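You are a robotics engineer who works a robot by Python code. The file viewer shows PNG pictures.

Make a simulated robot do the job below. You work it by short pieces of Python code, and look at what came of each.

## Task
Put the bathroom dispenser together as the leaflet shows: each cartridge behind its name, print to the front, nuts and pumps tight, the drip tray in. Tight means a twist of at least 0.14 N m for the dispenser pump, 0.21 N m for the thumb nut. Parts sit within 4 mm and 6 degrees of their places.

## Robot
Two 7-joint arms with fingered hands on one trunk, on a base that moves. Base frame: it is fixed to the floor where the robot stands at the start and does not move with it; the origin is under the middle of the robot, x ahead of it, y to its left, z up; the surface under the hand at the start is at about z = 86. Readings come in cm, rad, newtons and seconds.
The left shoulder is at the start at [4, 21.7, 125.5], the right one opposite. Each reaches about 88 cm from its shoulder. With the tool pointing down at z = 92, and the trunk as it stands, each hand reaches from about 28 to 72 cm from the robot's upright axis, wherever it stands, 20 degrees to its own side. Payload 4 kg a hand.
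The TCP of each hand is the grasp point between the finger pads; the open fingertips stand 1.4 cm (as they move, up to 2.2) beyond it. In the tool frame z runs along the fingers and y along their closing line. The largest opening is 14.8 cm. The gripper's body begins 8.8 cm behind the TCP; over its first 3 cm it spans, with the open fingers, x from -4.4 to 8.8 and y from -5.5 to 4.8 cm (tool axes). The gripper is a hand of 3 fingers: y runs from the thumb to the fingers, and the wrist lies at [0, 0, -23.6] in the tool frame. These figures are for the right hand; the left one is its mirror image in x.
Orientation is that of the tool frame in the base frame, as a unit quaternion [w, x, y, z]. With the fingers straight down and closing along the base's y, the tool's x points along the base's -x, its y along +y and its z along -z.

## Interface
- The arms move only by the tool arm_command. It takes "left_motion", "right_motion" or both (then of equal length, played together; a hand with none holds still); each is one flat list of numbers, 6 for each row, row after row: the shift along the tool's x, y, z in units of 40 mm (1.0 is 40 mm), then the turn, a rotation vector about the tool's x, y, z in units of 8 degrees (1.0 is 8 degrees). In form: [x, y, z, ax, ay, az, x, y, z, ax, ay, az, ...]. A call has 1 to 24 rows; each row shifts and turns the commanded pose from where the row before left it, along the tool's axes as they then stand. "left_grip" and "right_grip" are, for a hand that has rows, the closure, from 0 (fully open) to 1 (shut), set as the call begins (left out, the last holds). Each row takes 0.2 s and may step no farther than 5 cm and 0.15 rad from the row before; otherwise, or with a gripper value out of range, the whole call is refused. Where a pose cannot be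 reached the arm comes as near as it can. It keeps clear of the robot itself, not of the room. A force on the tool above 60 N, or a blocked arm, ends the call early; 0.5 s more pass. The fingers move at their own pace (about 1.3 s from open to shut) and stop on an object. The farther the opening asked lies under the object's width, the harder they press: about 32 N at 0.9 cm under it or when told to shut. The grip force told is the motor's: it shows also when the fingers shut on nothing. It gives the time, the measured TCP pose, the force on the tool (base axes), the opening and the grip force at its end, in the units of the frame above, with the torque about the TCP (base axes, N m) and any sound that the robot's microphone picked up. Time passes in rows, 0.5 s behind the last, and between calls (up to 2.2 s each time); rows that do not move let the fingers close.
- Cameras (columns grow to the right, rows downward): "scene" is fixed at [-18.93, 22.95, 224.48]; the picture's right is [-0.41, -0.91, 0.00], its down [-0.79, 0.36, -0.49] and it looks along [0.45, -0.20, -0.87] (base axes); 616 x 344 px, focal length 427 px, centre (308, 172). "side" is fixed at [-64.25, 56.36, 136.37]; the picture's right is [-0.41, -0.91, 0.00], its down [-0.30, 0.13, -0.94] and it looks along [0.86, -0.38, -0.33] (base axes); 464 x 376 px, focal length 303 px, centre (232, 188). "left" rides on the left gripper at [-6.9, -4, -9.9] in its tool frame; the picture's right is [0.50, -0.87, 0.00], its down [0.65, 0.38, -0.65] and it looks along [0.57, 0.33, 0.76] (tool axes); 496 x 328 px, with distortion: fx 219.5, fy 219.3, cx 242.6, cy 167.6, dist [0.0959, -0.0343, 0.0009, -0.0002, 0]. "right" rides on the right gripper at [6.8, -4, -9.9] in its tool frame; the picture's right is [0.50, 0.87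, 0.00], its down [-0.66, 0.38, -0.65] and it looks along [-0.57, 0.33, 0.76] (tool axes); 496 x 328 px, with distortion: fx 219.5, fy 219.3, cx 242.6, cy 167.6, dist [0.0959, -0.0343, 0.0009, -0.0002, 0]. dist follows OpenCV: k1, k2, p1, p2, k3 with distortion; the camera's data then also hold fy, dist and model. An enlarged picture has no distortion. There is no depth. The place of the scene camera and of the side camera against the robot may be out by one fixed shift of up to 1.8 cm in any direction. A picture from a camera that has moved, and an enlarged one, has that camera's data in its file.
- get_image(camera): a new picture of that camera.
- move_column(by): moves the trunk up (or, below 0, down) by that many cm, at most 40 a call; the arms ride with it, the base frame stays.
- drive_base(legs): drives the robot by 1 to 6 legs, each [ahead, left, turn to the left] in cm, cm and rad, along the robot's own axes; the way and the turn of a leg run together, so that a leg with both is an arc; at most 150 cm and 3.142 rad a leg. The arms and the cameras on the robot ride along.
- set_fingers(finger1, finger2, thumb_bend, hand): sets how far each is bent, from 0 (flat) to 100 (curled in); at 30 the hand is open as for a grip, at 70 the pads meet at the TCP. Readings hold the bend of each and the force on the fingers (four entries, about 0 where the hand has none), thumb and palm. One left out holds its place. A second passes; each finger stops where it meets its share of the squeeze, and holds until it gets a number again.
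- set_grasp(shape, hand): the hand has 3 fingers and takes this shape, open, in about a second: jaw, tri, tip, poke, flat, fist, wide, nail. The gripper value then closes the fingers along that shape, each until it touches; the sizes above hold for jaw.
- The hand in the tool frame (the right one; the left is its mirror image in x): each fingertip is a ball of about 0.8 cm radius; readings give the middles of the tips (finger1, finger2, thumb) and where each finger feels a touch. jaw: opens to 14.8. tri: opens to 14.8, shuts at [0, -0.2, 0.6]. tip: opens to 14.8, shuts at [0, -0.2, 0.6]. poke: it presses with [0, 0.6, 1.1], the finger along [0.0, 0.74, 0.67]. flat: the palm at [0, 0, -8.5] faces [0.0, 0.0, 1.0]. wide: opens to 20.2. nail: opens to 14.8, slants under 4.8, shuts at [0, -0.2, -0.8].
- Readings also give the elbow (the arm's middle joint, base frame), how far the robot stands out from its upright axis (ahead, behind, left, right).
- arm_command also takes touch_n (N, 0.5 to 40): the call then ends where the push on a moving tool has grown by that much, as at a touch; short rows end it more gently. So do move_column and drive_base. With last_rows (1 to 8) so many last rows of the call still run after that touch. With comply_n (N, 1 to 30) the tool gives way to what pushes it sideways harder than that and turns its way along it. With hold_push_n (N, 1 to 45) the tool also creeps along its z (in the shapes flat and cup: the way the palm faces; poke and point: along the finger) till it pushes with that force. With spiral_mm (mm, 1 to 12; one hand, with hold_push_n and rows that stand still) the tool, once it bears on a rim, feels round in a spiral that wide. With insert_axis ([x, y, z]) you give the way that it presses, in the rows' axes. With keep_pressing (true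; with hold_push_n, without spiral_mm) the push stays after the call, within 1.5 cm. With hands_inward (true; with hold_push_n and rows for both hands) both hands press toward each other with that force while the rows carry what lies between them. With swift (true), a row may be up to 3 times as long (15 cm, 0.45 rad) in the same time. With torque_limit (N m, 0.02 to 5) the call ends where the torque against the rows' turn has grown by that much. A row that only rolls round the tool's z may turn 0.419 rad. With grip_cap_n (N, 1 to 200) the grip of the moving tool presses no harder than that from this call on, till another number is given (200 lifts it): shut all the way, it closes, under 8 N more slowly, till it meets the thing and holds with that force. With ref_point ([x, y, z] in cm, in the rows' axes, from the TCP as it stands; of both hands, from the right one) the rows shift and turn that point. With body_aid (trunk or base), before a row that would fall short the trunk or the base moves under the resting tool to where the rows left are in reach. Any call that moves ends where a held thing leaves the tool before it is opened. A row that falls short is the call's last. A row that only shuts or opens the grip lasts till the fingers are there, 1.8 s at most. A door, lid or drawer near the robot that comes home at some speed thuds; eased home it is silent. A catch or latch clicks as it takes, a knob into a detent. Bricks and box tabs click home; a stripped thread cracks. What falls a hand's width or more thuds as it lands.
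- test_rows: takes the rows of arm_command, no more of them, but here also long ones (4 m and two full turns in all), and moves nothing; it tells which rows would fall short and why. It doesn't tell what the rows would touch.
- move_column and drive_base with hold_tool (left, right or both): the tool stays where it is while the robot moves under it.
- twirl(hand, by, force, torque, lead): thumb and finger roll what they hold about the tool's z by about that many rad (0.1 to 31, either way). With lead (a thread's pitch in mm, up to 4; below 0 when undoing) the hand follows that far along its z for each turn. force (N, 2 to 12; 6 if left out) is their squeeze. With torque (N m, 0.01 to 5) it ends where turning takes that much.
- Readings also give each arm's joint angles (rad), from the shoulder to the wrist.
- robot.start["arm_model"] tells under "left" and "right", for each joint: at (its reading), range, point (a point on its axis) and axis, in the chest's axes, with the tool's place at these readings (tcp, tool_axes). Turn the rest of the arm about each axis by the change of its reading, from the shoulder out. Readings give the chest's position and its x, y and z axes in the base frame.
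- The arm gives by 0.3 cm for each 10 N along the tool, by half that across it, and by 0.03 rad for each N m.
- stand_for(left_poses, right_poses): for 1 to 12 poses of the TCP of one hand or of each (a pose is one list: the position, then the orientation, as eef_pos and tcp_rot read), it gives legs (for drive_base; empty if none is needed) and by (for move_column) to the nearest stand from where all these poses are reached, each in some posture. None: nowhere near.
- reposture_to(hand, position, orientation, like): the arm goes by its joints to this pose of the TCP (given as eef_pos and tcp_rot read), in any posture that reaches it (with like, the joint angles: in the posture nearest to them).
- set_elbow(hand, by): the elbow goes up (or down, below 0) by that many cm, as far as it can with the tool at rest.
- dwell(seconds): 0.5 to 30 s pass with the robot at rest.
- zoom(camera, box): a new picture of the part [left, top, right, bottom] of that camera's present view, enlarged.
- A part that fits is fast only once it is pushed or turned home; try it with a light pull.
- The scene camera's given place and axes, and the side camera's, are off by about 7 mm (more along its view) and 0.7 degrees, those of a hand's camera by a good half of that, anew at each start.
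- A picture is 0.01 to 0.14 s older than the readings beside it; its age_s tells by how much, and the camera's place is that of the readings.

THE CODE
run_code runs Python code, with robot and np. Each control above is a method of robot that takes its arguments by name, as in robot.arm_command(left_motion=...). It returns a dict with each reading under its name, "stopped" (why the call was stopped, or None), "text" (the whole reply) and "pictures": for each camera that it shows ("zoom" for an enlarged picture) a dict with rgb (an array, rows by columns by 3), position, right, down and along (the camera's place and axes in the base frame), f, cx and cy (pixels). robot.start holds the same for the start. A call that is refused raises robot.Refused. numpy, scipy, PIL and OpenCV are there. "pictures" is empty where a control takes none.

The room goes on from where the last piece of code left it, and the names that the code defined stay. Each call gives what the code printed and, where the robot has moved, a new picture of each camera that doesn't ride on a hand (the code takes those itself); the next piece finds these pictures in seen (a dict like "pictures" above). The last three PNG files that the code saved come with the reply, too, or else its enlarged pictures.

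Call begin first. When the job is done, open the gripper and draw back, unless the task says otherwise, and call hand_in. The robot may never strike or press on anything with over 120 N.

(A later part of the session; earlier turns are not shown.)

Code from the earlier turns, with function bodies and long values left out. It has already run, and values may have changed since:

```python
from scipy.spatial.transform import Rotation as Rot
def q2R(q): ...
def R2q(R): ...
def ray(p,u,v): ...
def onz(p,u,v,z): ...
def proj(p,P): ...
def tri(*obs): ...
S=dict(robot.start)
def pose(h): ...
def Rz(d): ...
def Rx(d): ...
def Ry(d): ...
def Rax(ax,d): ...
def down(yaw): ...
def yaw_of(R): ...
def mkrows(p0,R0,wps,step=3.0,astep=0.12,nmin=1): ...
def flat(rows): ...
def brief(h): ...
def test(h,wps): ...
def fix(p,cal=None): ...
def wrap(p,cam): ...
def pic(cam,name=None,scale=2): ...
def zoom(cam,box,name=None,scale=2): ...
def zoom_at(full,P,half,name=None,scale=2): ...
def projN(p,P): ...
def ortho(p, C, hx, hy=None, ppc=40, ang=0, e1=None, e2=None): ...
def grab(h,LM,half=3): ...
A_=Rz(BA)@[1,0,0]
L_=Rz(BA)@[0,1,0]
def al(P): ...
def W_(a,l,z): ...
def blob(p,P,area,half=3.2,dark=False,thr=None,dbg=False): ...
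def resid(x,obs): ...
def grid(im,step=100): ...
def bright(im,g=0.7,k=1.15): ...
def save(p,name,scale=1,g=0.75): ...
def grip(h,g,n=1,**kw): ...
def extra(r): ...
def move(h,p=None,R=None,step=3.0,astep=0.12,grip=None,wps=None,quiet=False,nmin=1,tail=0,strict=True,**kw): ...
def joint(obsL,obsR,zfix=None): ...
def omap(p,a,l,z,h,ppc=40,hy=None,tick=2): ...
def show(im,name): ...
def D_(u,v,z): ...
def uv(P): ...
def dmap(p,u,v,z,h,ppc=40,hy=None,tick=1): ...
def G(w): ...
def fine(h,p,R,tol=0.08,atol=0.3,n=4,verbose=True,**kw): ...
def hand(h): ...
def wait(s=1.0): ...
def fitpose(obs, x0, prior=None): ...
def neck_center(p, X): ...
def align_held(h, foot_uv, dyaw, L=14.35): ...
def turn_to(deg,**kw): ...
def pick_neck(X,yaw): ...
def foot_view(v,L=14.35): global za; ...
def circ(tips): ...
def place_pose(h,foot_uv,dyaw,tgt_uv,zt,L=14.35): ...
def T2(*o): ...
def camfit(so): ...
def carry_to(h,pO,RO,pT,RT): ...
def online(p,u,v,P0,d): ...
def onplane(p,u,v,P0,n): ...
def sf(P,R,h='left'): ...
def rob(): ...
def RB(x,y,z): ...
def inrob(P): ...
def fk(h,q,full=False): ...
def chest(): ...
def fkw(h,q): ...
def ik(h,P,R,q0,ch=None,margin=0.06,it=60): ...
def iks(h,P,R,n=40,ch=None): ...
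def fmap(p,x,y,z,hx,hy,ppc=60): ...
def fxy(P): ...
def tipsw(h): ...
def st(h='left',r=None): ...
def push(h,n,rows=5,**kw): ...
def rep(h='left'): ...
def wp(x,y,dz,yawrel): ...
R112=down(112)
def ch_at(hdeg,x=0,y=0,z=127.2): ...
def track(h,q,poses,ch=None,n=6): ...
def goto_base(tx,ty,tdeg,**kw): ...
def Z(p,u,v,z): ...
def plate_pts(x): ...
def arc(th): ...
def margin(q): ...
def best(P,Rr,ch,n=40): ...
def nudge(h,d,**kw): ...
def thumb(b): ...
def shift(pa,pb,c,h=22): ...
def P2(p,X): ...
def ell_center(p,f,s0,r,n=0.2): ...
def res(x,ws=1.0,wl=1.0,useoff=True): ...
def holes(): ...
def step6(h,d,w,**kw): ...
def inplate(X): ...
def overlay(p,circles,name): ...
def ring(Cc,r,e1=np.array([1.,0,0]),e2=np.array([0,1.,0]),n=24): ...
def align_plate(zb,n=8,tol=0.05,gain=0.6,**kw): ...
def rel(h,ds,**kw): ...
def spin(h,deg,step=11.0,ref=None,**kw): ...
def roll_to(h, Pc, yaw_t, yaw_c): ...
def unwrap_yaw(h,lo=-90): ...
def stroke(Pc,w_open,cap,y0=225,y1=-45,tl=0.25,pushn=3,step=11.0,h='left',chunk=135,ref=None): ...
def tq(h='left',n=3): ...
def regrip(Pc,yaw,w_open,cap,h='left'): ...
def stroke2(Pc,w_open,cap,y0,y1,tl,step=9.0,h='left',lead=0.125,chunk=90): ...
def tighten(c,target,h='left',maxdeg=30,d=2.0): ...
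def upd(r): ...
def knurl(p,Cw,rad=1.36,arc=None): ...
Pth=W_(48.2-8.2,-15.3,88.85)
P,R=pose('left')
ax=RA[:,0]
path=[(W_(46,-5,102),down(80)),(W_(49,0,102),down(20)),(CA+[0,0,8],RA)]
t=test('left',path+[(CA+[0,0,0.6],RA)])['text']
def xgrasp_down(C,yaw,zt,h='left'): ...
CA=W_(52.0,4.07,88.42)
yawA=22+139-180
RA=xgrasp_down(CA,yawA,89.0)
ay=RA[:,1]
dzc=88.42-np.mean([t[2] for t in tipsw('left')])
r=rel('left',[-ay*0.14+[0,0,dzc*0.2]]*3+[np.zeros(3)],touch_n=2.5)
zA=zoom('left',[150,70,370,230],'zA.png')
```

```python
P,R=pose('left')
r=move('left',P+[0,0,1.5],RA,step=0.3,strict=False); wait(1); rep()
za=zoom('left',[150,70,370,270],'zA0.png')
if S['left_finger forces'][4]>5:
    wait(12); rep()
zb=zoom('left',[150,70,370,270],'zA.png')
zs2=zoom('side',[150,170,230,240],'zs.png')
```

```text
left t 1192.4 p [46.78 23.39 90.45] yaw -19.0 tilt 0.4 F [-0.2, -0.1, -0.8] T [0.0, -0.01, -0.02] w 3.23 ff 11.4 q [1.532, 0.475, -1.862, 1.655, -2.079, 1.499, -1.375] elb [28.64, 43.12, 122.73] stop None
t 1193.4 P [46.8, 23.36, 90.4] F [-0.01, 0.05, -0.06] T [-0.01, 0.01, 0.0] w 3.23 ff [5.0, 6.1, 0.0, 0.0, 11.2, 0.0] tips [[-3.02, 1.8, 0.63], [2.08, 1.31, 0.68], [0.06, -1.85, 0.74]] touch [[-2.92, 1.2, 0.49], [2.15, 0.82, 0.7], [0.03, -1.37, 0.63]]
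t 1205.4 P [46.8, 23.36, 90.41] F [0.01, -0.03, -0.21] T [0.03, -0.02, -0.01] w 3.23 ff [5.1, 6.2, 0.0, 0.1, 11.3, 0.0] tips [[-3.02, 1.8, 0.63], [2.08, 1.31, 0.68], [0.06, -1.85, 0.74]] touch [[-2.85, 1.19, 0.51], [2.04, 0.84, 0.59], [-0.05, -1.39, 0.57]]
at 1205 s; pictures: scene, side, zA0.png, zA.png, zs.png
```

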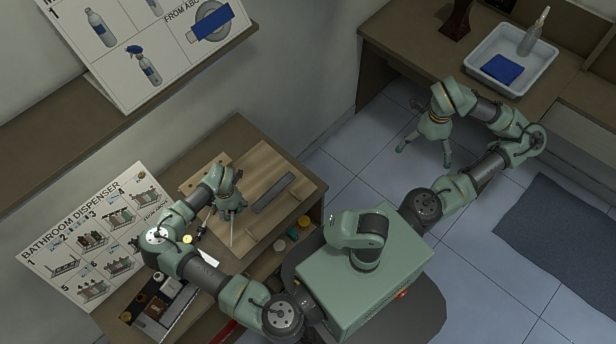

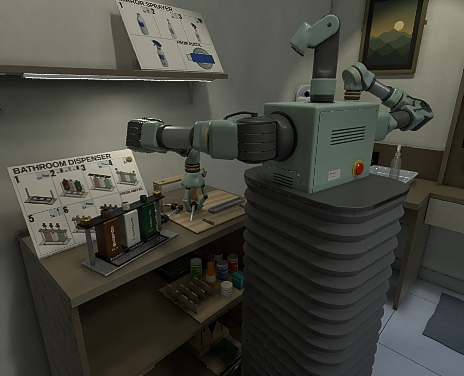

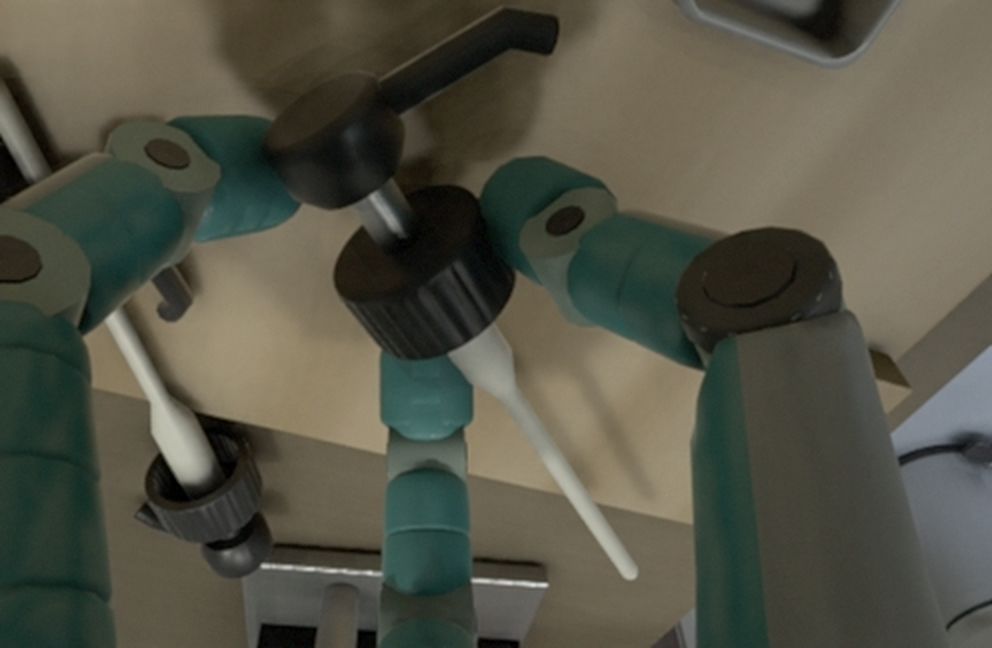

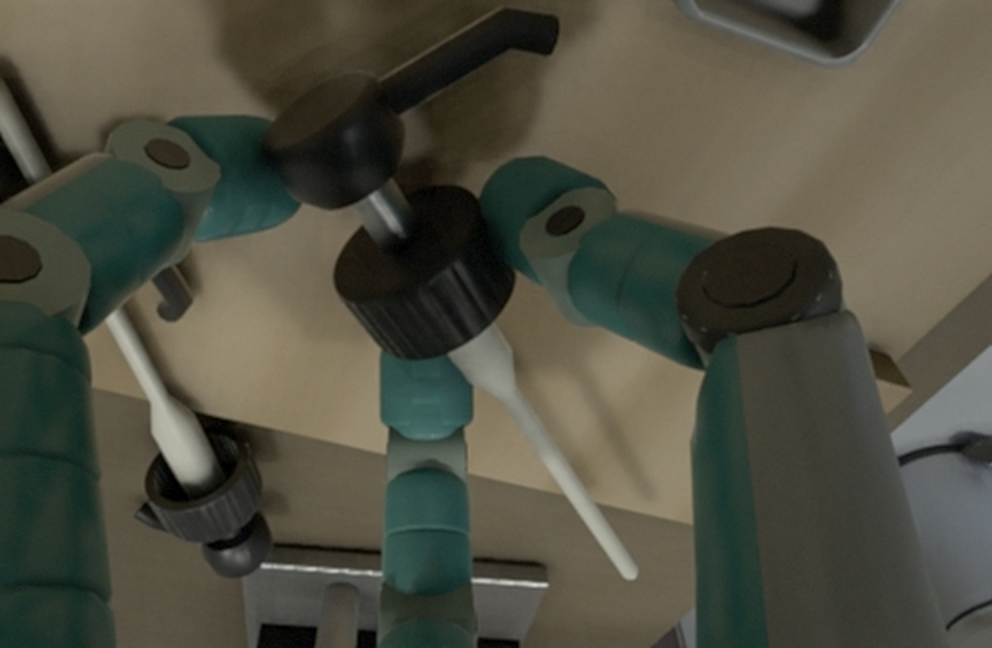

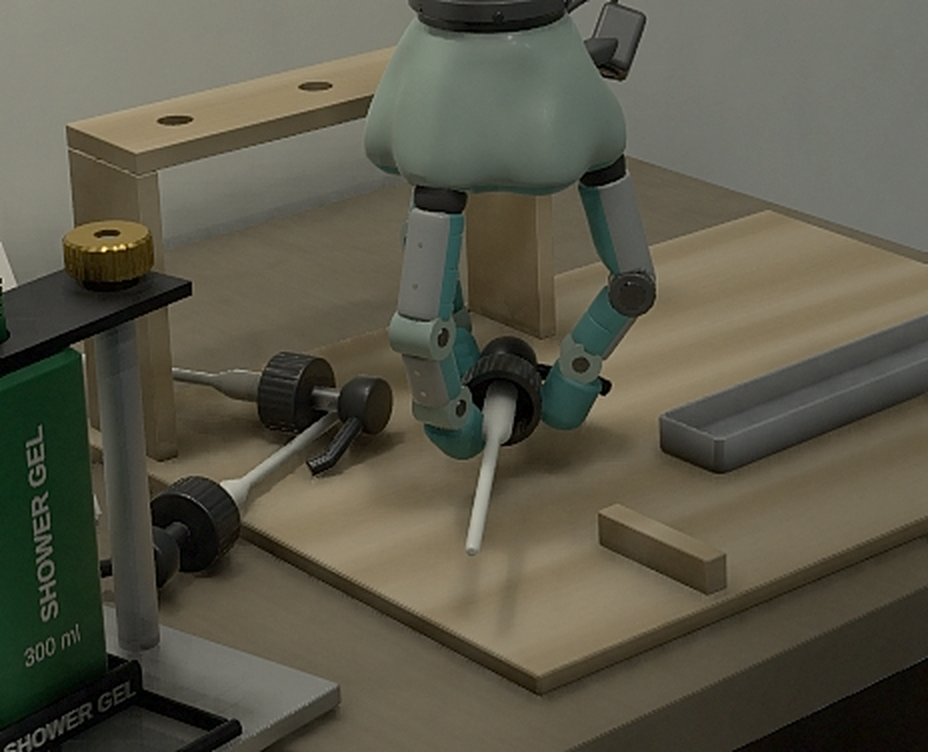

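```python
P,R=pose('left')
out=tri((zb,630/2,574/2),(zs2,472/2,551/2)); print(out)
Xt=out[0] if isinstance(out,tuple) else out
TIP=R.T@(Xt-P); print('tip in tool',TIP)
def Rins(phi):
    p=np.radians(phi); return np.array([[0,-np.sin(p),np.cos(p)],[0,np.cos(p),np.sin(p)],[-1,0,0]])
q0=np.array(S['left_joint angles'])
for (ba,bl,hdg,phi) in [(-8,-5,25,45),(-12,0,25,40),(-15,0,30,34),(-12,5,30,45),(-15,10,30,34),(-18,10,25,34),(-8,-5,35,55)]:
    b=W_(ba,bl,0); ch=ch_at(hdg,b[0],b[1],125.5)
    st0=(Rz(hdg)@np.array([52,14,0])+np.array([b[0],b[1],112]),down(hdg+0))
    q,ok=ik('left',st0[0],st0[1],q0,ch=ch)
    Ri=Rins(phi)
    o=track('left',q,[st0,(D_(-3,0,116),Ri),(D_(0,0,105),Ri),(D_(0,7.4,105),Ri),(D_(0,-7.4,105),Ri)],ch=ch,n=10)
    print(ba,bl,hdg,phi,ok)
    for q_,k in o: print('    ',q_,k,round(margin(q_),2))
```

```text
(array([34.738, 28.225, 89.527]), array([0.085, 0.085]))
tip in tool [12.992  0.67   0.838]
-8 -5 25 45 True
     [ 0.46 -0.34  0.85  2.24 -2.8   1.15 -2.83] False 0.06
     [ 0.34 -0.34  0.73  2.02 -2.8   0.79 -2.7 ] False 0.06
     [ 0.52 -0.34  1.02  2.02 -2.8   1.04 -2.94] False 0.06
     [ 0.22 -0.34  0.5   1.98 -2.8   0.54 -2.53] False 0.06
-12 0 25 40 True
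     [ 2.4   0.62 -2.51  2.11 -2.8   1.41  0.07] False 0.06
     [ 2.08  0.47 -2.51  1.82 -2.8   1.36  0.18] False 0.06
     [ 0.5  -0.34  0.89  1.95 -2.8   1.   -2.91] False 0.06
     [ 0.26 -0.34  0.4   1.87 -2.8   0.48 -2.52] False 0.06
-15 0 30 34 True
     [ 2.33  0.58 -2.51  1.94 -2.8   1.06  0.12] False 0.06
     [ 2.03  0.42 -2.51  1.64 -2.8   1.03  0.21] False 0.06
     [ 0.5  -0.24  0.67  1.79 -2.8   0.95 -2.77] False 0.06
     [ 0.37 -0.34  0.34  1.73 -2.8   0.55 -2.56] False 0.06
-12 5 30 45 True
     [ 2.3   0.1  -2.51  2.06 -2.8   1.74  0.38] False 0.06
     [ 2.01  0.08 -2.51  1.76 -2.8   1.66  0.34] False 0.06
     [ 2.04  0.32 -2.51  1.77 -2.8   1.46  0.24] False 0.06
     [ 1.98 -0.1  -2.51  1.72 -2.8   1.75  0.39] False 0.06
-15 10 30 34 True
     [ 2.31  0.07 -2.51  1.99 -2.8   1.52  0.41] False 0.06
     [ 2.02  0.05 -2.51  1.7  -2.8   1.44  0.35] False 0.06
     [ 2.05  0.31 -2.51  1.73 -2.8   1.21  0.25] False 0.06
     [ 1.98 -0.14 -2.51  1.63 -2.8   1.54  0.4 ] False 0.06
-18 10 25 34 True
     [ 2.27  0.22 -2.51  1.93 -2.8   1.47  0.3 ] False 0.06
     [ 1.98  0.17 -2.51  1.62 -2.8   1.37  0.29] False 0.06
     [ 2.03  0.44 -2.51  1.67 -2.8   1.13  0.19] False 0.06
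     [ 1.94 -0.02 -2.51  1.54 -2.8   1.48  0.33] False 0.06
-8 -5 35 55 True
     [ 2.29  0.24 -2.51  2.03 -2.8   1.73  0.28] False 0.06
     [ 1.99  0.19 -2.51  1.73 -2.8   1.64  0.29] False 0.06
     [ 2.01  0.44 -2.51  1.68 -2.8   1.39  0.18] False 0.06
     [ 1.98 -0.01 -2.51  1.74 -2.8   1.79  0.36] False 0.06
at 1205 s; pictures: none, as the robot has not moved
```

```python
for (ba,bl,hdg,phi,cz) in [(-12,0,25,34,125.5),(-12,0,25,20,125.5),(-15,10,25,34,125.5),(-15,10,15,22,125.5),(-12,0,25,40,132)]:
    b=W_(ba,bl,0); ch=ch_at(hdg,b[0],b[1],cz)
    Ri=Rins(phi)
    sol=[np.array(q) for q in iks('left',D_(0,0,110),Ri,n=70,ch=ch)]
    sol=[q for q in sol if q[1]<1.6 and abs(q[5])>0.35]
    print(ba,bl,hdg,phi,cz,'wrist in robot',np.round(Rz(-hdg)@(D_(0,0,110)-Ri[:,2]*23.6-b),1))
    for sg in (1,-1):
        ss=sorted([q for q in sol if q[5]*sg>0],key=lambda q:-margin(q))
        for q in ss[:3]: print('    ',np.round(q,2),round(margin(q),2))
```

```text
-12 0 25 34 125.5 wrist in robot [ 37.8  28.4 110. ]
     [ 0.95  1.02 -1.32  2.09  2.28  1.43 -0.31] 0.42
     [ 0.74  0.97 -1.04  2.09  2.32  1.35 -0.43] 0.42
     [ 0.54  0.87 -0.73  2.09  2.38  1.24 -0.6 ] 0.42
     [ 1.36  1.01 -1.87  2.09  0.03 -1.58 -2.31] 0.42
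     [ 1.05  1.03 -1.46  2.09 -0.03 -1.47 -2.55] 0.42
     [ 1.49  0.99 -2.04  2.09  0.07 -1.63 -2.21] 0.42
-12 0 25 20 125.5 wrist in robot [ 37.6  34.2 110. ]
     [ 0.99  1.15 -1.38  2.04  2.33  0.97  0.02] 0.47
     [ 1.71  1.05 -2.34  2.04  2.15  1.26  0.36] 0.23
     [ 0.41  0.95 -0.55  2.04  2.68  0.75 -0.53] 0.18
     [ 0.26  0.32  0.16  2.04  0.71 -0.88  1.72] 0.47
     [ 0.29  0.18  0.29  2.04  0.83 -0.99  1.53] 0.47
     [ 1.3   1.15 -1.77  2.04 -0.31 -1.07 -2.41] 0.47
-15 10 25 34 125.5 wrist in robot [ 40.2  18.3 110. ]
     [ 1.17  0.75 -1.57  2.02  2.2   1.75 -0.42] 0.49
     [ 0.61  0.56 -0.77  2.02  2.24  1.4  -0.84] 0.49
     [ 1.25  0.74 -1.68  2.02  2.2   1.79 -0.37] 0.49
     [ 1.43  0.71 -1.93  2.02  0.28 -1.88 -2.19] 0.49
     [ 1.09  0.74 -1.46  2.02  0.1  -1.71 -2.57] 0.43
     [ 0.34 -0.   -0.11  2.02 -0.09 -0.98  2.11] 0.4
-15 10 15 22 125.5 wrist in robot [ 35.3  29.8 110. ]
     [ 0.9   1.09 -1.3   2.16  2.27  1.39 -0.28] 0.35
     [ 1.37  1.08 -1.91  2.16  2.2   1.56 -0.08] 0.35
     [ 0.4   0.88 -0.58  2.16  2.43  1.17 -0.64] 0.35
     [ 1.53  1.04 -2.12  2.16  0.01 -1.62 -2.18] 0.35
     [ 0.28 -0.04  0.35  2.16  0.54 -1.04  1.55] 0.35
     [ 1.35  1.09 -1.87  2.16 -0.03 -1.55 -2.33] 0.35
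-12 0 25 40 132 wrist in robot [ 38.3  26.  110. ]
     [ 1.21  0.9  -1.86  1.96  2.09  1.77 -0.13] 0.55
     [ 0.8   0.9  -1.3   1.96  2.09  1.55 -0.31] 0.55
     [ 0.41  0.72 -0.69  1.96  2.16  1.24 -0.56] 0.55
     [ 1.05  0.92 -1.64  1.96 -0.04 -1.68 -2.32] 0.55
     [ 1.39  0.85 -2.11  1.96  0.15 -1.87 -1.98] 0.45
     [ 0.2   0.03  0.13  1.96 -0.05 -0.71  1.95] 0.43
at 1205 s; pictures: none, as the robot has not moved
```

```python
P,R=pose('left')
r=move('left',wps=[(P+[0,0,6],RA),(W_(48,4,112),RA),(W_(52,6,118),down(0))],step=2,astep=0.06); rep()
b=W_(-13,3,0)
r=goto_base(b[0],b[1],25,hold_tool='left'); rep(); brief('left')
Ri=Rins(34); Pe=D_(-2,-10,121)
q0=np.array(S['left_joint angles'])
q1,ok=ik('left',Pe,Ri,np.array([1.36,0.8,-1.87,2.09,0.1,-1.6,-2.3])); print(q1,ok)
for t in np.linspace(0,1,9):
    P_,R_,pts=fkw('left',q0+(q1-q0)*t); print(round(t,2),np.round(al(P_),0),'tip',np.round(al(P_+R_@TIP),0),'wrist',np.round(al(pts[5]),0),'elb',np.round(al(pts[3]),0))
```

```text
left t 1209.5 p [ 45.98  25.1  118.06] yaw -0.2 tilt 0.3 F [-0.1, -0.5, -0.5] T [0.0, -0.01, -0.01] w 3.18 ff 11.1 q [2.035, 0.511, -1.751, 1.599, -1.813, 1.972, -1.395] elb [24.72, 43.75, 139.46] stop None
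t 1209.5 P [45.98, 25.1, 118.06] F [0.01, -0.03, -0.21] T [0.0, -0.01, -0.01] w 3.18 ff [5.1, 6.1, 0.1, 0.0, 11.3, 0.0] tips [[-3.02, 1.8, 0.63], [2.08, 1.31, 0.68], [0.06, -1.85, 0.74]] touch [[-2.9, 1.16, 0.56], [2.04, 0.8, 0.57], [-0.04, -1.38, 0.61]]
['cut short: leg 2'] None [-13.75, -2.03, 0.308]
t 1214.0 P [46.13, 25.08, 118.16] F [0.01, -0.03, -0.21] T [-0.01, 0.01, 0.02] w 3.18 ff [5.0, 6.1, 0.1, 0.0, 11.2, 0.0] tips [[-3.02, 1.8, 0.63], [2.08, 1.31, 0.68], [0.06, -1.85, 0.74]] touch [[-2.87, 1.16, 0.47], [2.24, 0.83, 0.61], [0.01, -1.4, 0.6]]
left t 1214.0 p [ 46.13  25.08 118.16] yaw 0.0 tilt 0.3 F [0.4, -0.3, -0.8] T [-0.01, 0.01, 0.02] w 3.18 ff 10.8 q [1.897, -0.103, -2.004, 0.288, -1.808, 2.187, -2.278] elb [18.3, 24.51, 135.3] stop None
[ 1.468  0.861 -1.596  2.299  0.627 -2.138 -2.366] True
0.0 [ 52.   6. 118.] tip [ 40.  11. 118.] wrist [ 52.   6. 142.] elb [ 26.  15. 135.]
0.12 [ 56.   2. 114.] tip [ 47.  11. 109.] wrist [ 52.   7. 136.] elb [ 27.  19. 134.]
0.25 [ 58.  -4. 113.] tip [ 53.   4. 104.] wrist [ 51.   8. 132.] elb [ 28.  23. 132.]
0.38 [ 58.  -9. 116.] tip [ 56.  -4. 104.] wrist [ 49.  10. 128.] elb [ 28.  28. 130.]
0.5 [ 59.  -8. 121.] tip [ 58.  -7. 108.] wrist [ 46.  11. 124.] elb [ 28.  32. 128.]
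0.62 [ 59.  -2. 124.] tip [ 59.  -5. 111.] wrist [ 41.  13. 122.] elb [ 27.  36. 126.]
0.75 [ 58.   7. 124.] tip [ 59.   3. 111.] wrist [ 36.  15. 121.] elb [ 25.  40. 125.]
0.88 [ 54.  16. 122.] tip [ 56.  14. 109.] wrist [ 31.  18. 121.] elb [ 23.  44. 123.]
1.0 [ 47.  25. 121.] tip [ 48.  26. 108.] wrist [ 24.  20. 121.] elb [ 20.  48. 122.]
at 1214 s; pictures: scene, side
```

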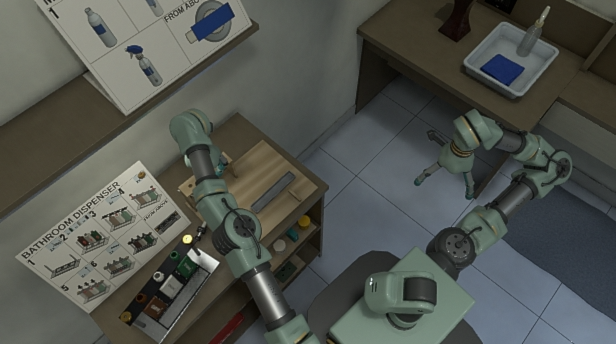

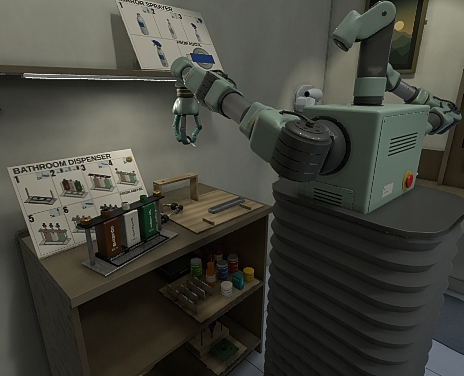

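```python
r=move('left',W_(45,10,121),down(5),step=2,astep=0.06)
turn_to(25); rep(); brief('left')
Ri=Rins(34); Pe=D_(-2,-10,122)
q0=np.array(S['left_joint angles'])
q1,ok=ik('left',Pe,Ri,np.array([1.6,0.7,-1.87,2.09,0.3,-1.8,-2.1])); print(q1,ok)
for t in np.linspace(0,1,9):
    P_,R_,pts=fkw('left',q0+(q1-q0)*t); print(round(t,2),np.round(al(P_),0),'tip',np.round(al(P_+R_@TIP),0),'wrist',np.round(al(pts[5]),0),'elb',np.round(al(pts[3]),0))
```

```text
left t 1215.6 p [ 37.71  25.95 120.99] yaw 4.9 tilt 0.3 F [0.0, 0.1, 0.0] T [0.0, 0.0, -0.01] w 3.18 ff 11.3 q [2.059, 0.291, -1.845, 1.152, -1.78, 2.028, -1.655] elb [11.86, 36.9, 141.02] stop None
[] None [-13.43, -2.23, 0.444]
t 1217.1 P [33.55, 32.67, 120.89] F [0.01, -0.03, -0.21] T [0.01, -0.03, 0.03] w 3.18 ff [4.8, 6.1, 0.0, 0.0, 11.1, 0.0] tips [[-3.02, 1.8, 0.63], [2.08, 1.31, 0.68], [0.06, -1.85, 0.74]] touch [[-2.9, 1.14, 0.52], [2.18, 0.8, 0.55], [0.02, -1.4, 0.58]]
left t 1217.1 p [ 33.55  32.67 120.89] yaw 12.6 tilt 0.1 F [0.1, -0.3, 0.1] T [0.01, -0.03, 0.03] w 3.18 ff 11.2 q [2.059, 0.293, -1.847, 1.15, -1.78, 2.03, -1.656] elb [6.51, 39.81, 141.37] stop None
[ 1.656  0.677 -1.795  2.202  0.666 -2.06  -2.266] True
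0.0 [ 43.  17. 121.] tip [ 30.  20. 120.] wrist [ 43.  17. 145.] elb [ 21.  34. 141.]
0.12 [ 45.  10. 119.] tip [ 34.  17. 114.] wrist [ 42.  17. 141.] elb [ 21.  36. 139.]
0.25 [ 45.   3. 120.] tip [ 37.   9. 111.] wrist [ 41.  17. 137.] elb [ 21.  38. 138.]
0.38 [ 46.  -2. 123.] tip [ 40.   1. 112.] wrist [ 39.  18. 134.] elb [ 21.  39. 136.]
0.5 [ 48.  -3. 128.] tip [ 44.  -4. 115.] wrist [ 37.  18. 131.] elb [ 21.  41. 134.]
0.62 [ 50.   2. 130.] tip [ 49.  -3. 118.] wrist [ 34.  18. 128.] elb [ 21.  43. 132.]
0.75 [ 52.   9. 129.] tip [ 52.   4. 117.] wrist [ 31.  19. 126.] elb [ 20.  44. 130.]
0.88 [ 51.  17. 125.] tip [ 53.  14. 113.] wrist [ 28.  19. 124.] elb [ 19.  46. 129.]
1.0 [ 47.  25. 122.] tip [ 48.  26. 109.] wrist [ 24.  20. 122.] elb [ 19.  47. 127.]
at 1217 s; pictures: scene, side
```

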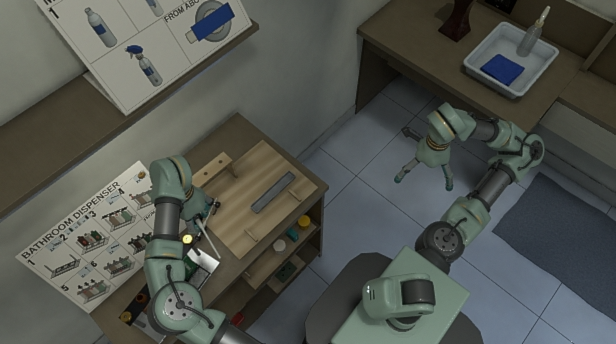

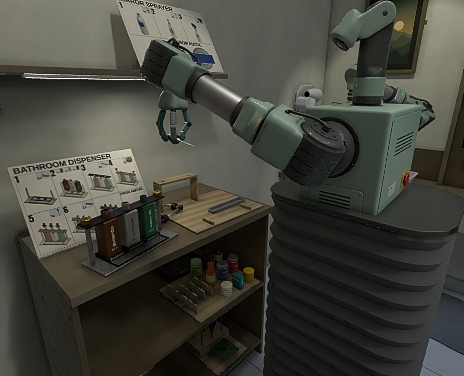

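```python
def repost(q,h='left',Pq=None,Rq=None):
    if Pq is None: Pq,Rq,_=fkw(h,q)
    r=robot.reposture_to(hand=h,position=[float(x) for x in Pq],orientation=[float(x) for x in R2q(Rq)],like=[float(x) for x in q]); upd(r)
    print(extra(r),r['stopped']); brief(h); print('   ff',S[h+'_finger forces']); return r
try:
    repost(q0+(q1-q0)*0.68)
    assert S['left_finger forces'][4]>5
    repost(q1,Pq=Pe,Rq=Ri)
except robot.Refused as e: print('refused',e)
rep()
zb=zoom('left',[150,70,370,270],'zA.png')
```

```text
[] None
left t 1221.7 p [ 46.06  23.38 129.68] yaw 8.8 tilt 96.8 F [0.7, -0.3, -0.2] T [0.0, -0.02, 0.0] w 3.19 ff 10.7 q [1.801, 0.553, -1.82, 1.881, -0.098, -0.77, -2.068] elb [2.61, 48.25, 131.72] stop None
   ff [4.7, 5.9, 0.0, 0.0, 10.7, 0.1]
[] None
left t 1224.2 p [ 34.72  41.12 122.03] yaw 34.1 tilt 90.0 F [-0.4, -0.2, 0.1] T [-0.01, 0.02, -0.02] w 3.18 ff 10.7 q [1.642, 0.677, -1.766, 2.215, 0.677, -2.08, -2.281] elb [-0.48, 50.81, 126.59] stop None
   ff [4.6, 5.8, 0.1, 0.1, 10.8, 0.0]
t 1224.2 P [34.72, 41.12, 122.03] F [0.01, -0.03, -0.21] T [-0.01, 0.02, -0.02] w 3.18 ff [4.6, 5.8, 0.1, 0.1, 10.8, 0.0] tips [[-3.02, 1.8, 0.63], [2.08, 1.31, 0.68], [0.06, -1.85, 0.74]] touch [[-2.95, 1.11, 0.55], [2.27, 0.87, 0.59], [-0.02, -1.38, 0.66]]
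at 1224 s; pictures: scene, side, zA.png
```

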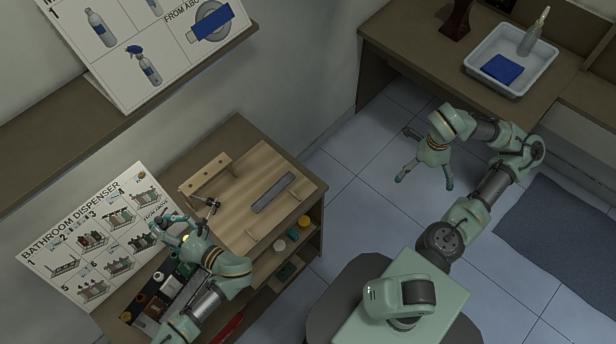

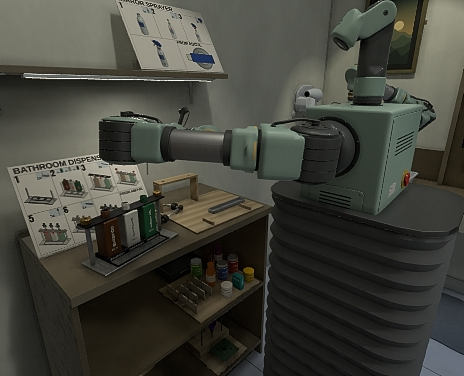

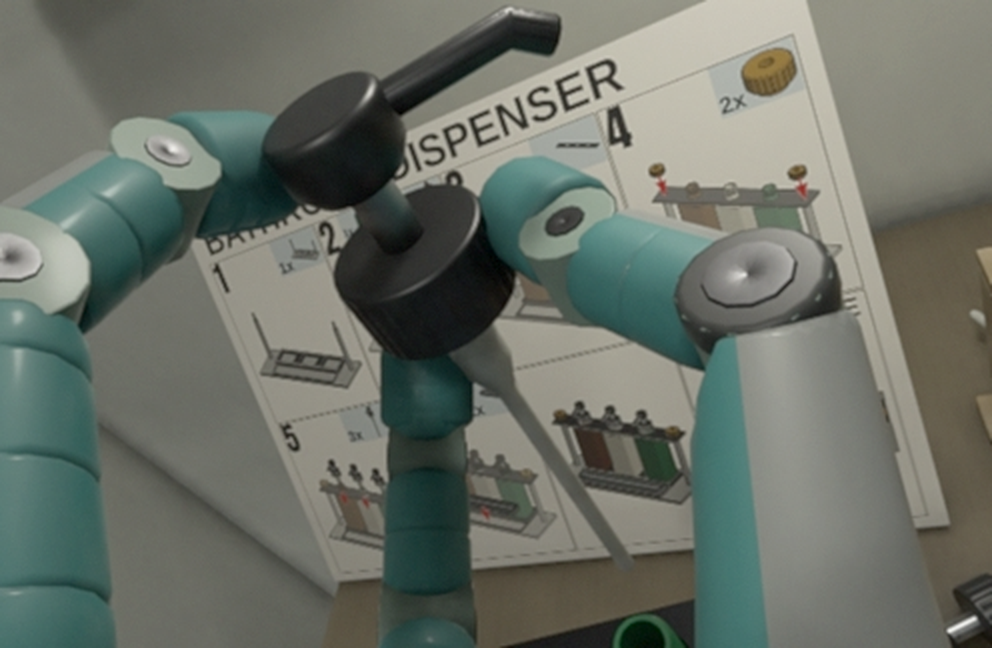

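```python
COL=np.array([0.15,0.2,0.55])
def upright(phi,tip,col):
    a=(tip-col)/np.linalg.norm(tip-col); x=np.array([1.,0,0]); w=np.cross(a,x)
    return Rins(phi)@Rot.from_rotvec(w/np.linalg.norm(w)*np.arcsin(np.linalg.norm(w))).as_matrix()
Ru=upright(34,TIP,COL); print(Ru@(TIP-COL))
NECK={'brown':D_(-0.07,7.45,101.9),'white':D_(-0.17,0.03,101.9),'green':D_(-0.28,-7.4,101.9)}
Nk=NECK['white']
Ph=Nk+[0,0,1.2]-Ru@TIP
t=test('left',[(Ph+[0,0,3],Ru),(Ph,Ru),(Ph-[0,0,10.5],Ru)])['text']; print(t); assert t.startswith('every')
r=move('left',wps=[(Ph+[0,0,3],Ru),(Ph,Ru)],step=1.5,astep=0.05)
fine('left',Ph,Ru,n=2)
zb=zoom('left',[260,200,350,290],'zA.png')
zs2=zoom('side',[95,170,160,223],'zs.png')
```

```text
[ -0.      0.    -12.854]
every row is in reach
left fingertips at the last pose, as now bent (base frame): [[29.6, 51.7, 108.5], [29.9, 51.3, 103.4], [31.7, 48.6, 105.6]]
left t 1226.5 p [ 29.97  49.86 115.99] yaw 36.2 tilt 88.6 F [-0.3, -0.8, -1.0] T [-0.02, 0.02, -0.05] w 3.18 ff 10.8 q [1.59, 0.946, -1.908, 2.213, 0.333, -1.735, -2.309] elb [-9.53, 54.67, 124.58] stop None
fine 1 err [ 0.039 -0.004  0.157] ang 0.52 F [0.3, -0.1, -0.5]
at 1228 s; pictures: scene, side, zA.png, zs.png
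```

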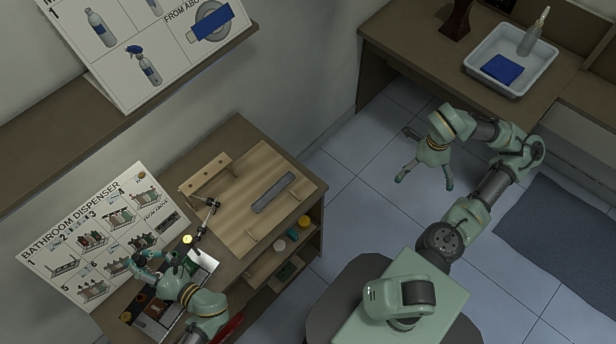

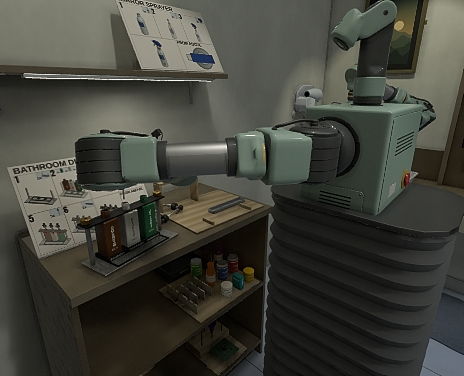

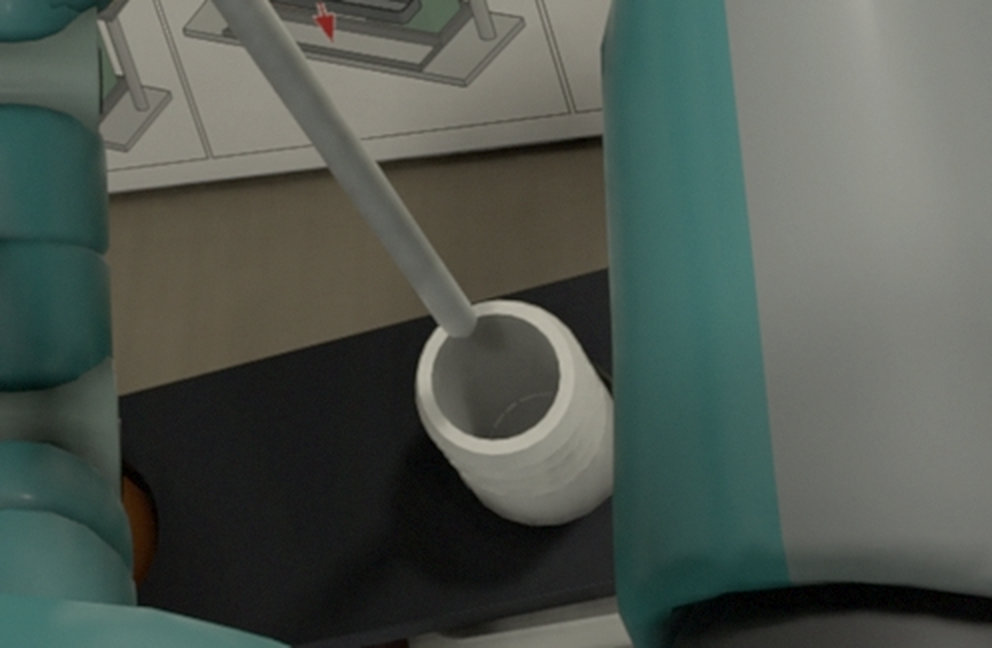

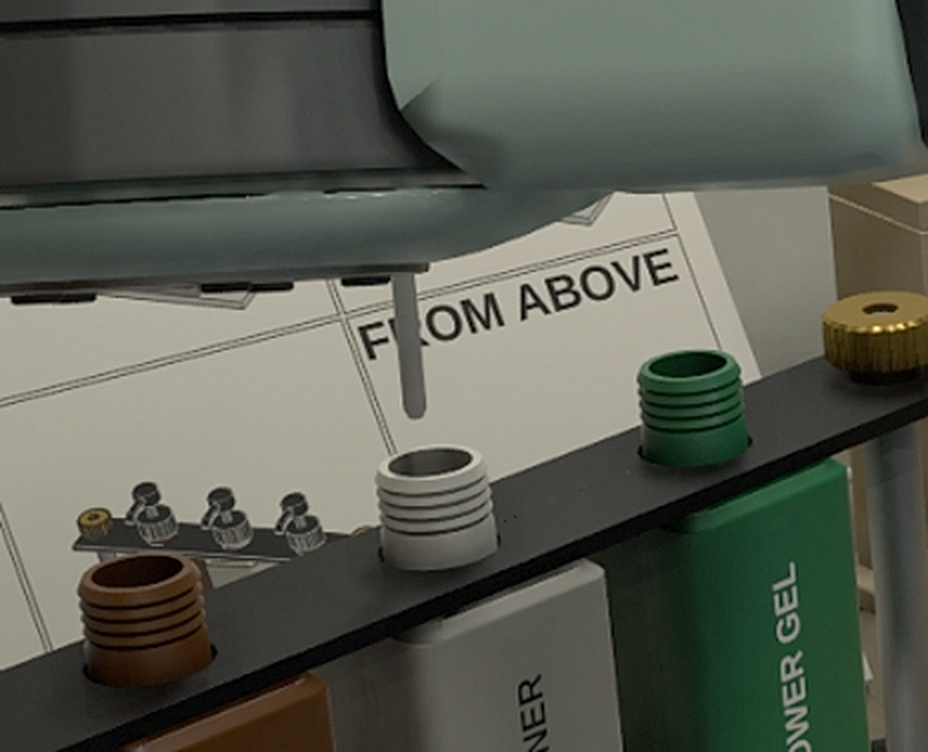

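```python
Xt,e1=tri((zb,459/2,322/2),(zs2,415.5/2,410/2)); Xn,e2_=tri((zb,496/2,376/2),(zs2,430/2,462/2))
print(uv(Xt),e1,uv(Xn),e2_)
P,R=pose('left'); print('tip in tool',R.T@(Xt-P), 'axis',uv(Xt)-uv(P+R@COL))
```

```text
[  0.004   0.09  103.188] [0.025 0.025] [ -0.205   0.021 101.959] [0.035 0.035]
tip in tool [13.059  0.782  0.897] axis [  0.142   0.089 -12.926]
at 1228 s; pictures: none, as the robot has not moved
```

```python
d=(Xn-Xt)*0.7; d[2]=0
r=rel('left',[d*0.5+[0,0,-0.1]]*2+[np.array([0,0,-0.4])]*6,touch_n=2.0); assert not r['stopped']
zb=zoom('left',[240,180,350,290],'zA0.png')
r=rel('left',[np.array([0,0,-0.5])]*12,touch_n=2.0)
wait(0.5); rep(); P,R=pose('left'); print(uv(P+R@COL))
zb=zoom('left',[170,90,370,270],'zA.png')
zs2=zoom('side',[95,170,160,223],'zs.png')
```

```text
rel None None
rel None None
t 1233.2 P [29.86, 49.85, 107.61] F [-0.18, -0.16, 0.3] T [-0.01, -0.03, 0.0] w 3.18 ff [4.6, 5.8, 0.1, 0.1, 10.5, 0.0] tips [[-3.02, 1.8, 0.63], [2.08, 1.31, 0.68], [0.06, -1.85, 0.74]] touch [[-3.02, 1.11, 0.5], [2.22, 0.71, 0.58], [0.0, -1.44, 0.61]]
[ -0.419   0.156 107.443]
at 1233 s; pictures: scene, side, zA0.png, zA.png, zs.png
```

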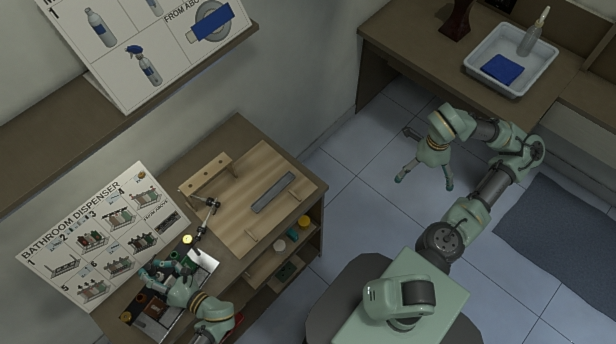

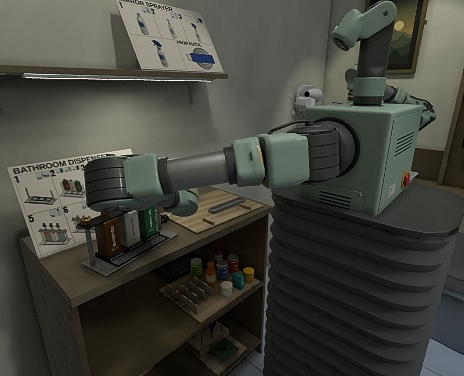

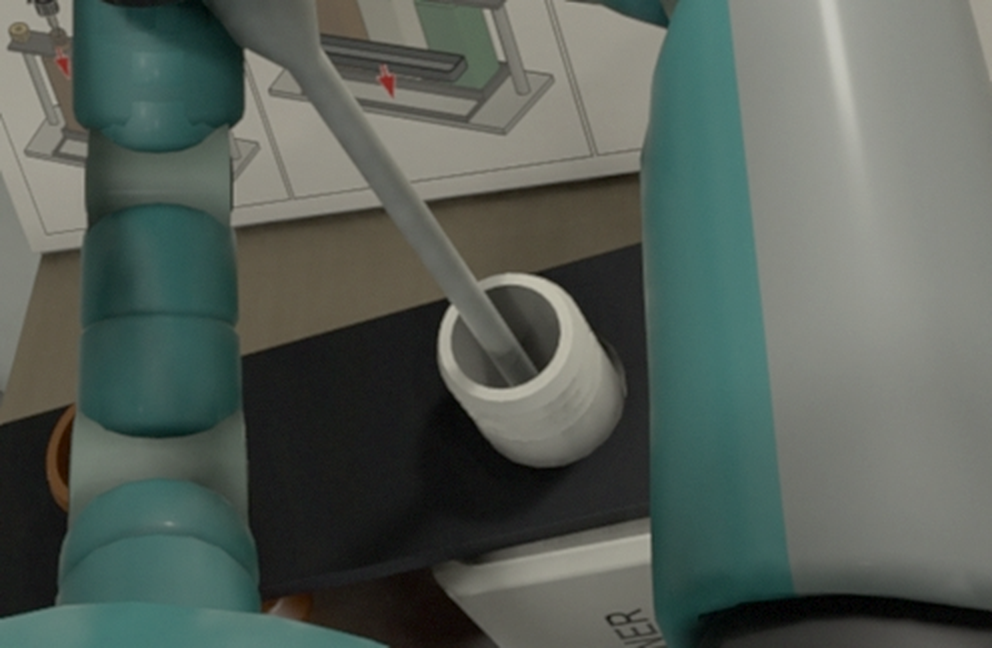

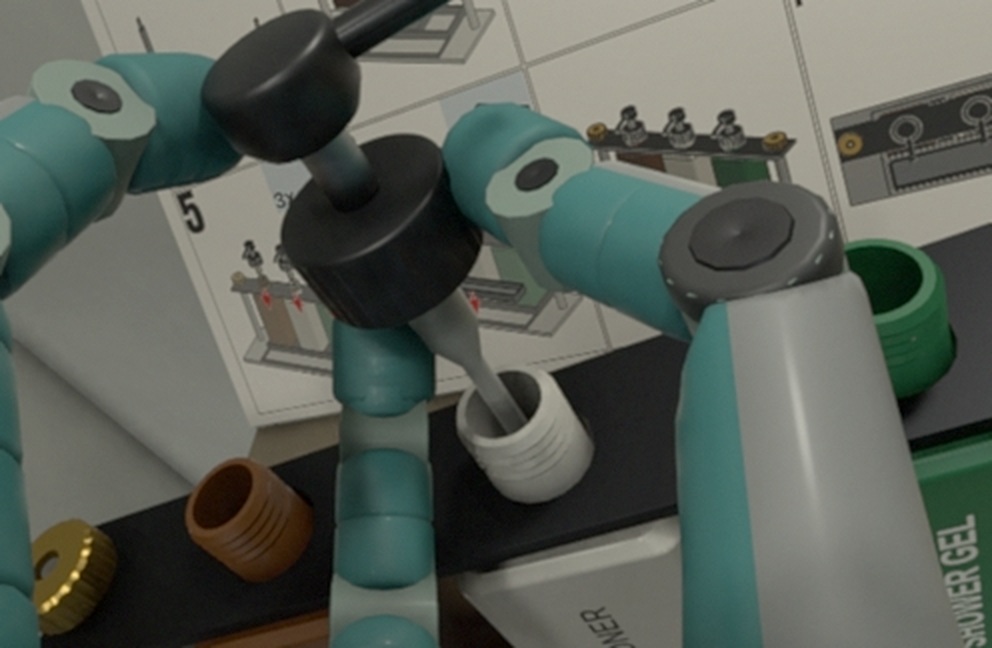

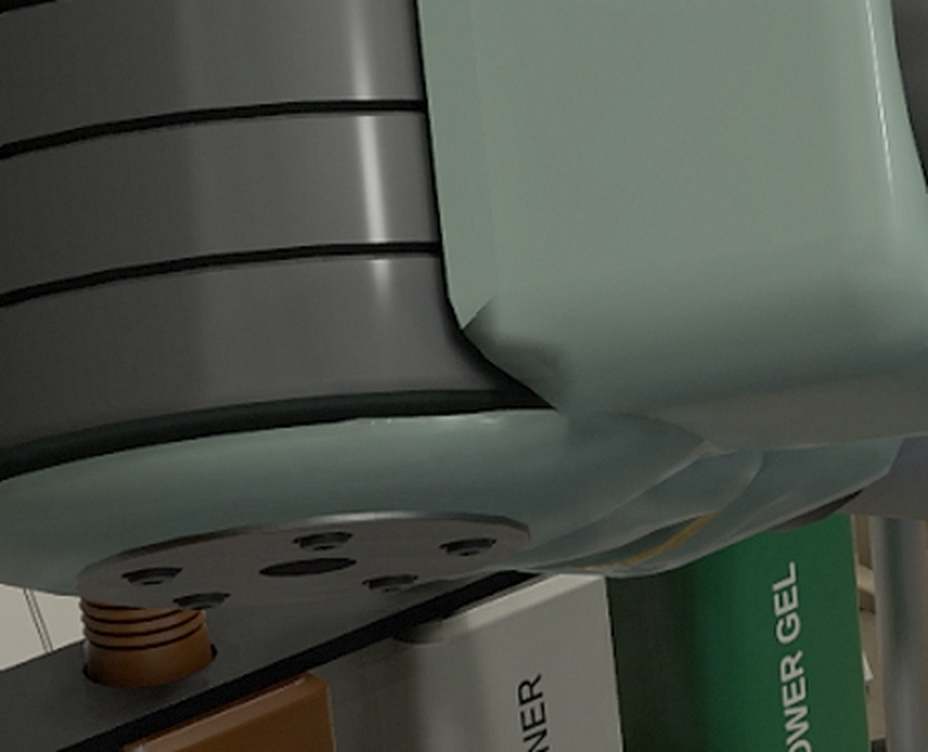

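```python
import inspect
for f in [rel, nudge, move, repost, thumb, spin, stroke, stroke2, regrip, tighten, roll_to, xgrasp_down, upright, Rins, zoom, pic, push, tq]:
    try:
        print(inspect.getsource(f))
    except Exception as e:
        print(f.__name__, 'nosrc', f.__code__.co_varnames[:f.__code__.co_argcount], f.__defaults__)
p=pic('left')
z=zoom('left',[150,70,370,270],'z1')
print(pose('left'))
```

```text
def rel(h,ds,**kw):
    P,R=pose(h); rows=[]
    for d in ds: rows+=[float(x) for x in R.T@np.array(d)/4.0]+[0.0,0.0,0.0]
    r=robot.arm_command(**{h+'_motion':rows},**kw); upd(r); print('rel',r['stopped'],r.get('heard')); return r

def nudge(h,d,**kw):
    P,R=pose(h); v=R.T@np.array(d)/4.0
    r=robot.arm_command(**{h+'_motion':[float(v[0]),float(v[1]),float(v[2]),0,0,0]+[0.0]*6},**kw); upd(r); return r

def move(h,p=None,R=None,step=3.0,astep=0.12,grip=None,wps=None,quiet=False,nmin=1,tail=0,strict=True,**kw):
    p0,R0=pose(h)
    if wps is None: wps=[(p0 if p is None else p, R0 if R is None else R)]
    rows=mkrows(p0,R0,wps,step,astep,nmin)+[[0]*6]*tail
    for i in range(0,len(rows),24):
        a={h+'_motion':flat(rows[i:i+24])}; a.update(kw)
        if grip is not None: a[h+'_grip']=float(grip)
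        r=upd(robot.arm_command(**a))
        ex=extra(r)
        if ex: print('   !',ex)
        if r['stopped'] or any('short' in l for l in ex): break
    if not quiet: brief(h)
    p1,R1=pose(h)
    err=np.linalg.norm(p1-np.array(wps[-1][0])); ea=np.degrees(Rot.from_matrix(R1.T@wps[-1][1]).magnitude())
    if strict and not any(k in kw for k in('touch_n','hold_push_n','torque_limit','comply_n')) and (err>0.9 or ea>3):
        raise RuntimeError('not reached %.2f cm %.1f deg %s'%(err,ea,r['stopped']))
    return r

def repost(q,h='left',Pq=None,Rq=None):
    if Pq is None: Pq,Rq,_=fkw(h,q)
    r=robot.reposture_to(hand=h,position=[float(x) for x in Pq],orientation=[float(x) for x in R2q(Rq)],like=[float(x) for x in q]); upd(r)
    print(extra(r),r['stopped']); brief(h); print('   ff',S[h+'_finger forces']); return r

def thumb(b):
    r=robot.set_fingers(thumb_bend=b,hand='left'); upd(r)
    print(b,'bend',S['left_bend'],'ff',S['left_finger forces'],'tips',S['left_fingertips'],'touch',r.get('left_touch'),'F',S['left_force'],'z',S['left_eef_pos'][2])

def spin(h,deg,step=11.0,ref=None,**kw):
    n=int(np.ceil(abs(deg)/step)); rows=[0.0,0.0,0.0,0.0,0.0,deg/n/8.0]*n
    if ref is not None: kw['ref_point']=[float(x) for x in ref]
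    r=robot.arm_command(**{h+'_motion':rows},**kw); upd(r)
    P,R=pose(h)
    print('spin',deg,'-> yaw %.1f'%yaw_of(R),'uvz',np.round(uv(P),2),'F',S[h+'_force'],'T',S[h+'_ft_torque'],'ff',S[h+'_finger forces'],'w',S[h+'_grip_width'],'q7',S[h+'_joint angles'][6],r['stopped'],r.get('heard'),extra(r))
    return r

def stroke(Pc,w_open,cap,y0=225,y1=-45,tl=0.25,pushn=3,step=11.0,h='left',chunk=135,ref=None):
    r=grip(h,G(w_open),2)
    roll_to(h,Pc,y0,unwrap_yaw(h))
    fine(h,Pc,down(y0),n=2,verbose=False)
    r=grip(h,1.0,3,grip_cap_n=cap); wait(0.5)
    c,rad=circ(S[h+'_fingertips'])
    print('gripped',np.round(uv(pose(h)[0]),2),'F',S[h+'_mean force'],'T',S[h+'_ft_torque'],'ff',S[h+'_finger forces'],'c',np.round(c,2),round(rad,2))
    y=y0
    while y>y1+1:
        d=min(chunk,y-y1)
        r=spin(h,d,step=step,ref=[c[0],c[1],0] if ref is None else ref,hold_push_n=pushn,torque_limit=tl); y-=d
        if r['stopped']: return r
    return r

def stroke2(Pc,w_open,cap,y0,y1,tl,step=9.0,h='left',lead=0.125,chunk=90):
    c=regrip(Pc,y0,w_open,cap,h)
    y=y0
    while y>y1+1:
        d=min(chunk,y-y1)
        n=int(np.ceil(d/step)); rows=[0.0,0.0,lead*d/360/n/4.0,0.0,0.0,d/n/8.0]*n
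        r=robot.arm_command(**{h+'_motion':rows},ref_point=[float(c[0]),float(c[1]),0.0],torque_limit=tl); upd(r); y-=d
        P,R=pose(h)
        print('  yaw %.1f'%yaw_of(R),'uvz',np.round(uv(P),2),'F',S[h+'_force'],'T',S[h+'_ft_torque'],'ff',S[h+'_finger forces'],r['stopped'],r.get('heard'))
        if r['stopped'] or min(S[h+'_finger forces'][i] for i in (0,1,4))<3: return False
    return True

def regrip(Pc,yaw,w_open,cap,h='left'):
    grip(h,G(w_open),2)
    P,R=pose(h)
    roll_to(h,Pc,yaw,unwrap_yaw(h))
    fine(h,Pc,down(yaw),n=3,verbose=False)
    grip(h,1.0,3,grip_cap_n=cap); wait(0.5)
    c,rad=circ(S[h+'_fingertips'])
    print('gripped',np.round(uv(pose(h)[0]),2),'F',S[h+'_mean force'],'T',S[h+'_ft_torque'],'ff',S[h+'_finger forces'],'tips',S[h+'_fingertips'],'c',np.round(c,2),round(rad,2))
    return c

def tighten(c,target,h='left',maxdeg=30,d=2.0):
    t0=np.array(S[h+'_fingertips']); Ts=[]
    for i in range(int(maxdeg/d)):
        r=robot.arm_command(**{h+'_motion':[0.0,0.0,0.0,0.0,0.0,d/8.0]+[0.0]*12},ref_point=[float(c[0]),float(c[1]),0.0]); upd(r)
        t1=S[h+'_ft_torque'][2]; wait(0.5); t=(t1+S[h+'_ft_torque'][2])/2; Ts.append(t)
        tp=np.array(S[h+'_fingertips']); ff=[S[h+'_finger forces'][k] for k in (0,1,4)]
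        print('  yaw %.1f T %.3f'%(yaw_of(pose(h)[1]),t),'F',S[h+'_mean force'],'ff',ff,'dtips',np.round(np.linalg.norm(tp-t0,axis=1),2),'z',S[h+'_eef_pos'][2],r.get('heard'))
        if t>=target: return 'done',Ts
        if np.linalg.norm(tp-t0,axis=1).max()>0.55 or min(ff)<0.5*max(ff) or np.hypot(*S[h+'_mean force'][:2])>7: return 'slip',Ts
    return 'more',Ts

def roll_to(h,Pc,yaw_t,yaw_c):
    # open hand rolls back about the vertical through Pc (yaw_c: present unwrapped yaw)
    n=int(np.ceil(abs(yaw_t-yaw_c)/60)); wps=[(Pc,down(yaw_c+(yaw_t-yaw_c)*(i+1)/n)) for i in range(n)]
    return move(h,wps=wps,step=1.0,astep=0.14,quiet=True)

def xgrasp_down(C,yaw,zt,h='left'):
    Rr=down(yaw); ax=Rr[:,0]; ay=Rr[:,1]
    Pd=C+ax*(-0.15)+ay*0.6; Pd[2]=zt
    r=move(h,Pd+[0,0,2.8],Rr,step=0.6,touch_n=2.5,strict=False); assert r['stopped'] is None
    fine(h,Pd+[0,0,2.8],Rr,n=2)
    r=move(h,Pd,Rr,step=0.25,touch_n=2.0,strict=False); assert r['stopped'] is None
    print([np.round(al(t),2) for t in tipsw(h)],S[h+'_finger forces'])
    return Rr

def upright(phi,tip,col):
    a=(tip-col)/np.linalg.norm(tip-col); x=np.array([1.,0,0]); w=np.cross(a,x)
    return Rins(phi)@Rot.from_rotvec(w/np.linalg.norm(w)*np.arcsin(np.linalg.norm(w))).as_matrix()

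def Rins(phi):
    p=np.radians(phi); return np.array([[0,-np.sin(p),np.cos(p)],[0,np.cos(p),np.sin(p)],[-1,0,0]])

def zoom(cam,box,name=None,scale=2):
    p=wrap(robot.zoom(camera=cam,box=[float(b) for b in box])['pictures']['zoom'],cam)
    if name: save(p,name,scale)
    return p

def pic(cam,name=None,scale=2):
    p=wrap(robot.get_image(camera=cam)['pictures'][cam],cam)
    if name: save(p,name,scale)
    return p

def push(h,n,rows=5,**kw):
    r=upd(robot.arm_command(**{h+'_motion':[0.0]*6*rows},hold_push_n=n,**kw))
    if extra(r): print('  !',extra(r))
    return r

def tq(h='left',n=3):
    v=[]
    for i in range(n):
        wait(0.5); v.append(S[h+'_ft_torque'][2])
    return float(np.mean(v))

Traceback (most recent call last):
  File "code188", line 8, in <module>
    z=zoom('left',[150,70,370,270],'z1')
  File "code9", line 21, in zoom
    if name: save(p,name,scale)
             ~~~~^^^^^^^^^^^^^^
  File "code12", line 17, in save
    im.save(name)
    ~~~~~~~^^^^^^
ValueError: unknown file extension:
at 1233 s; pictures: 1482_zoom.png
```

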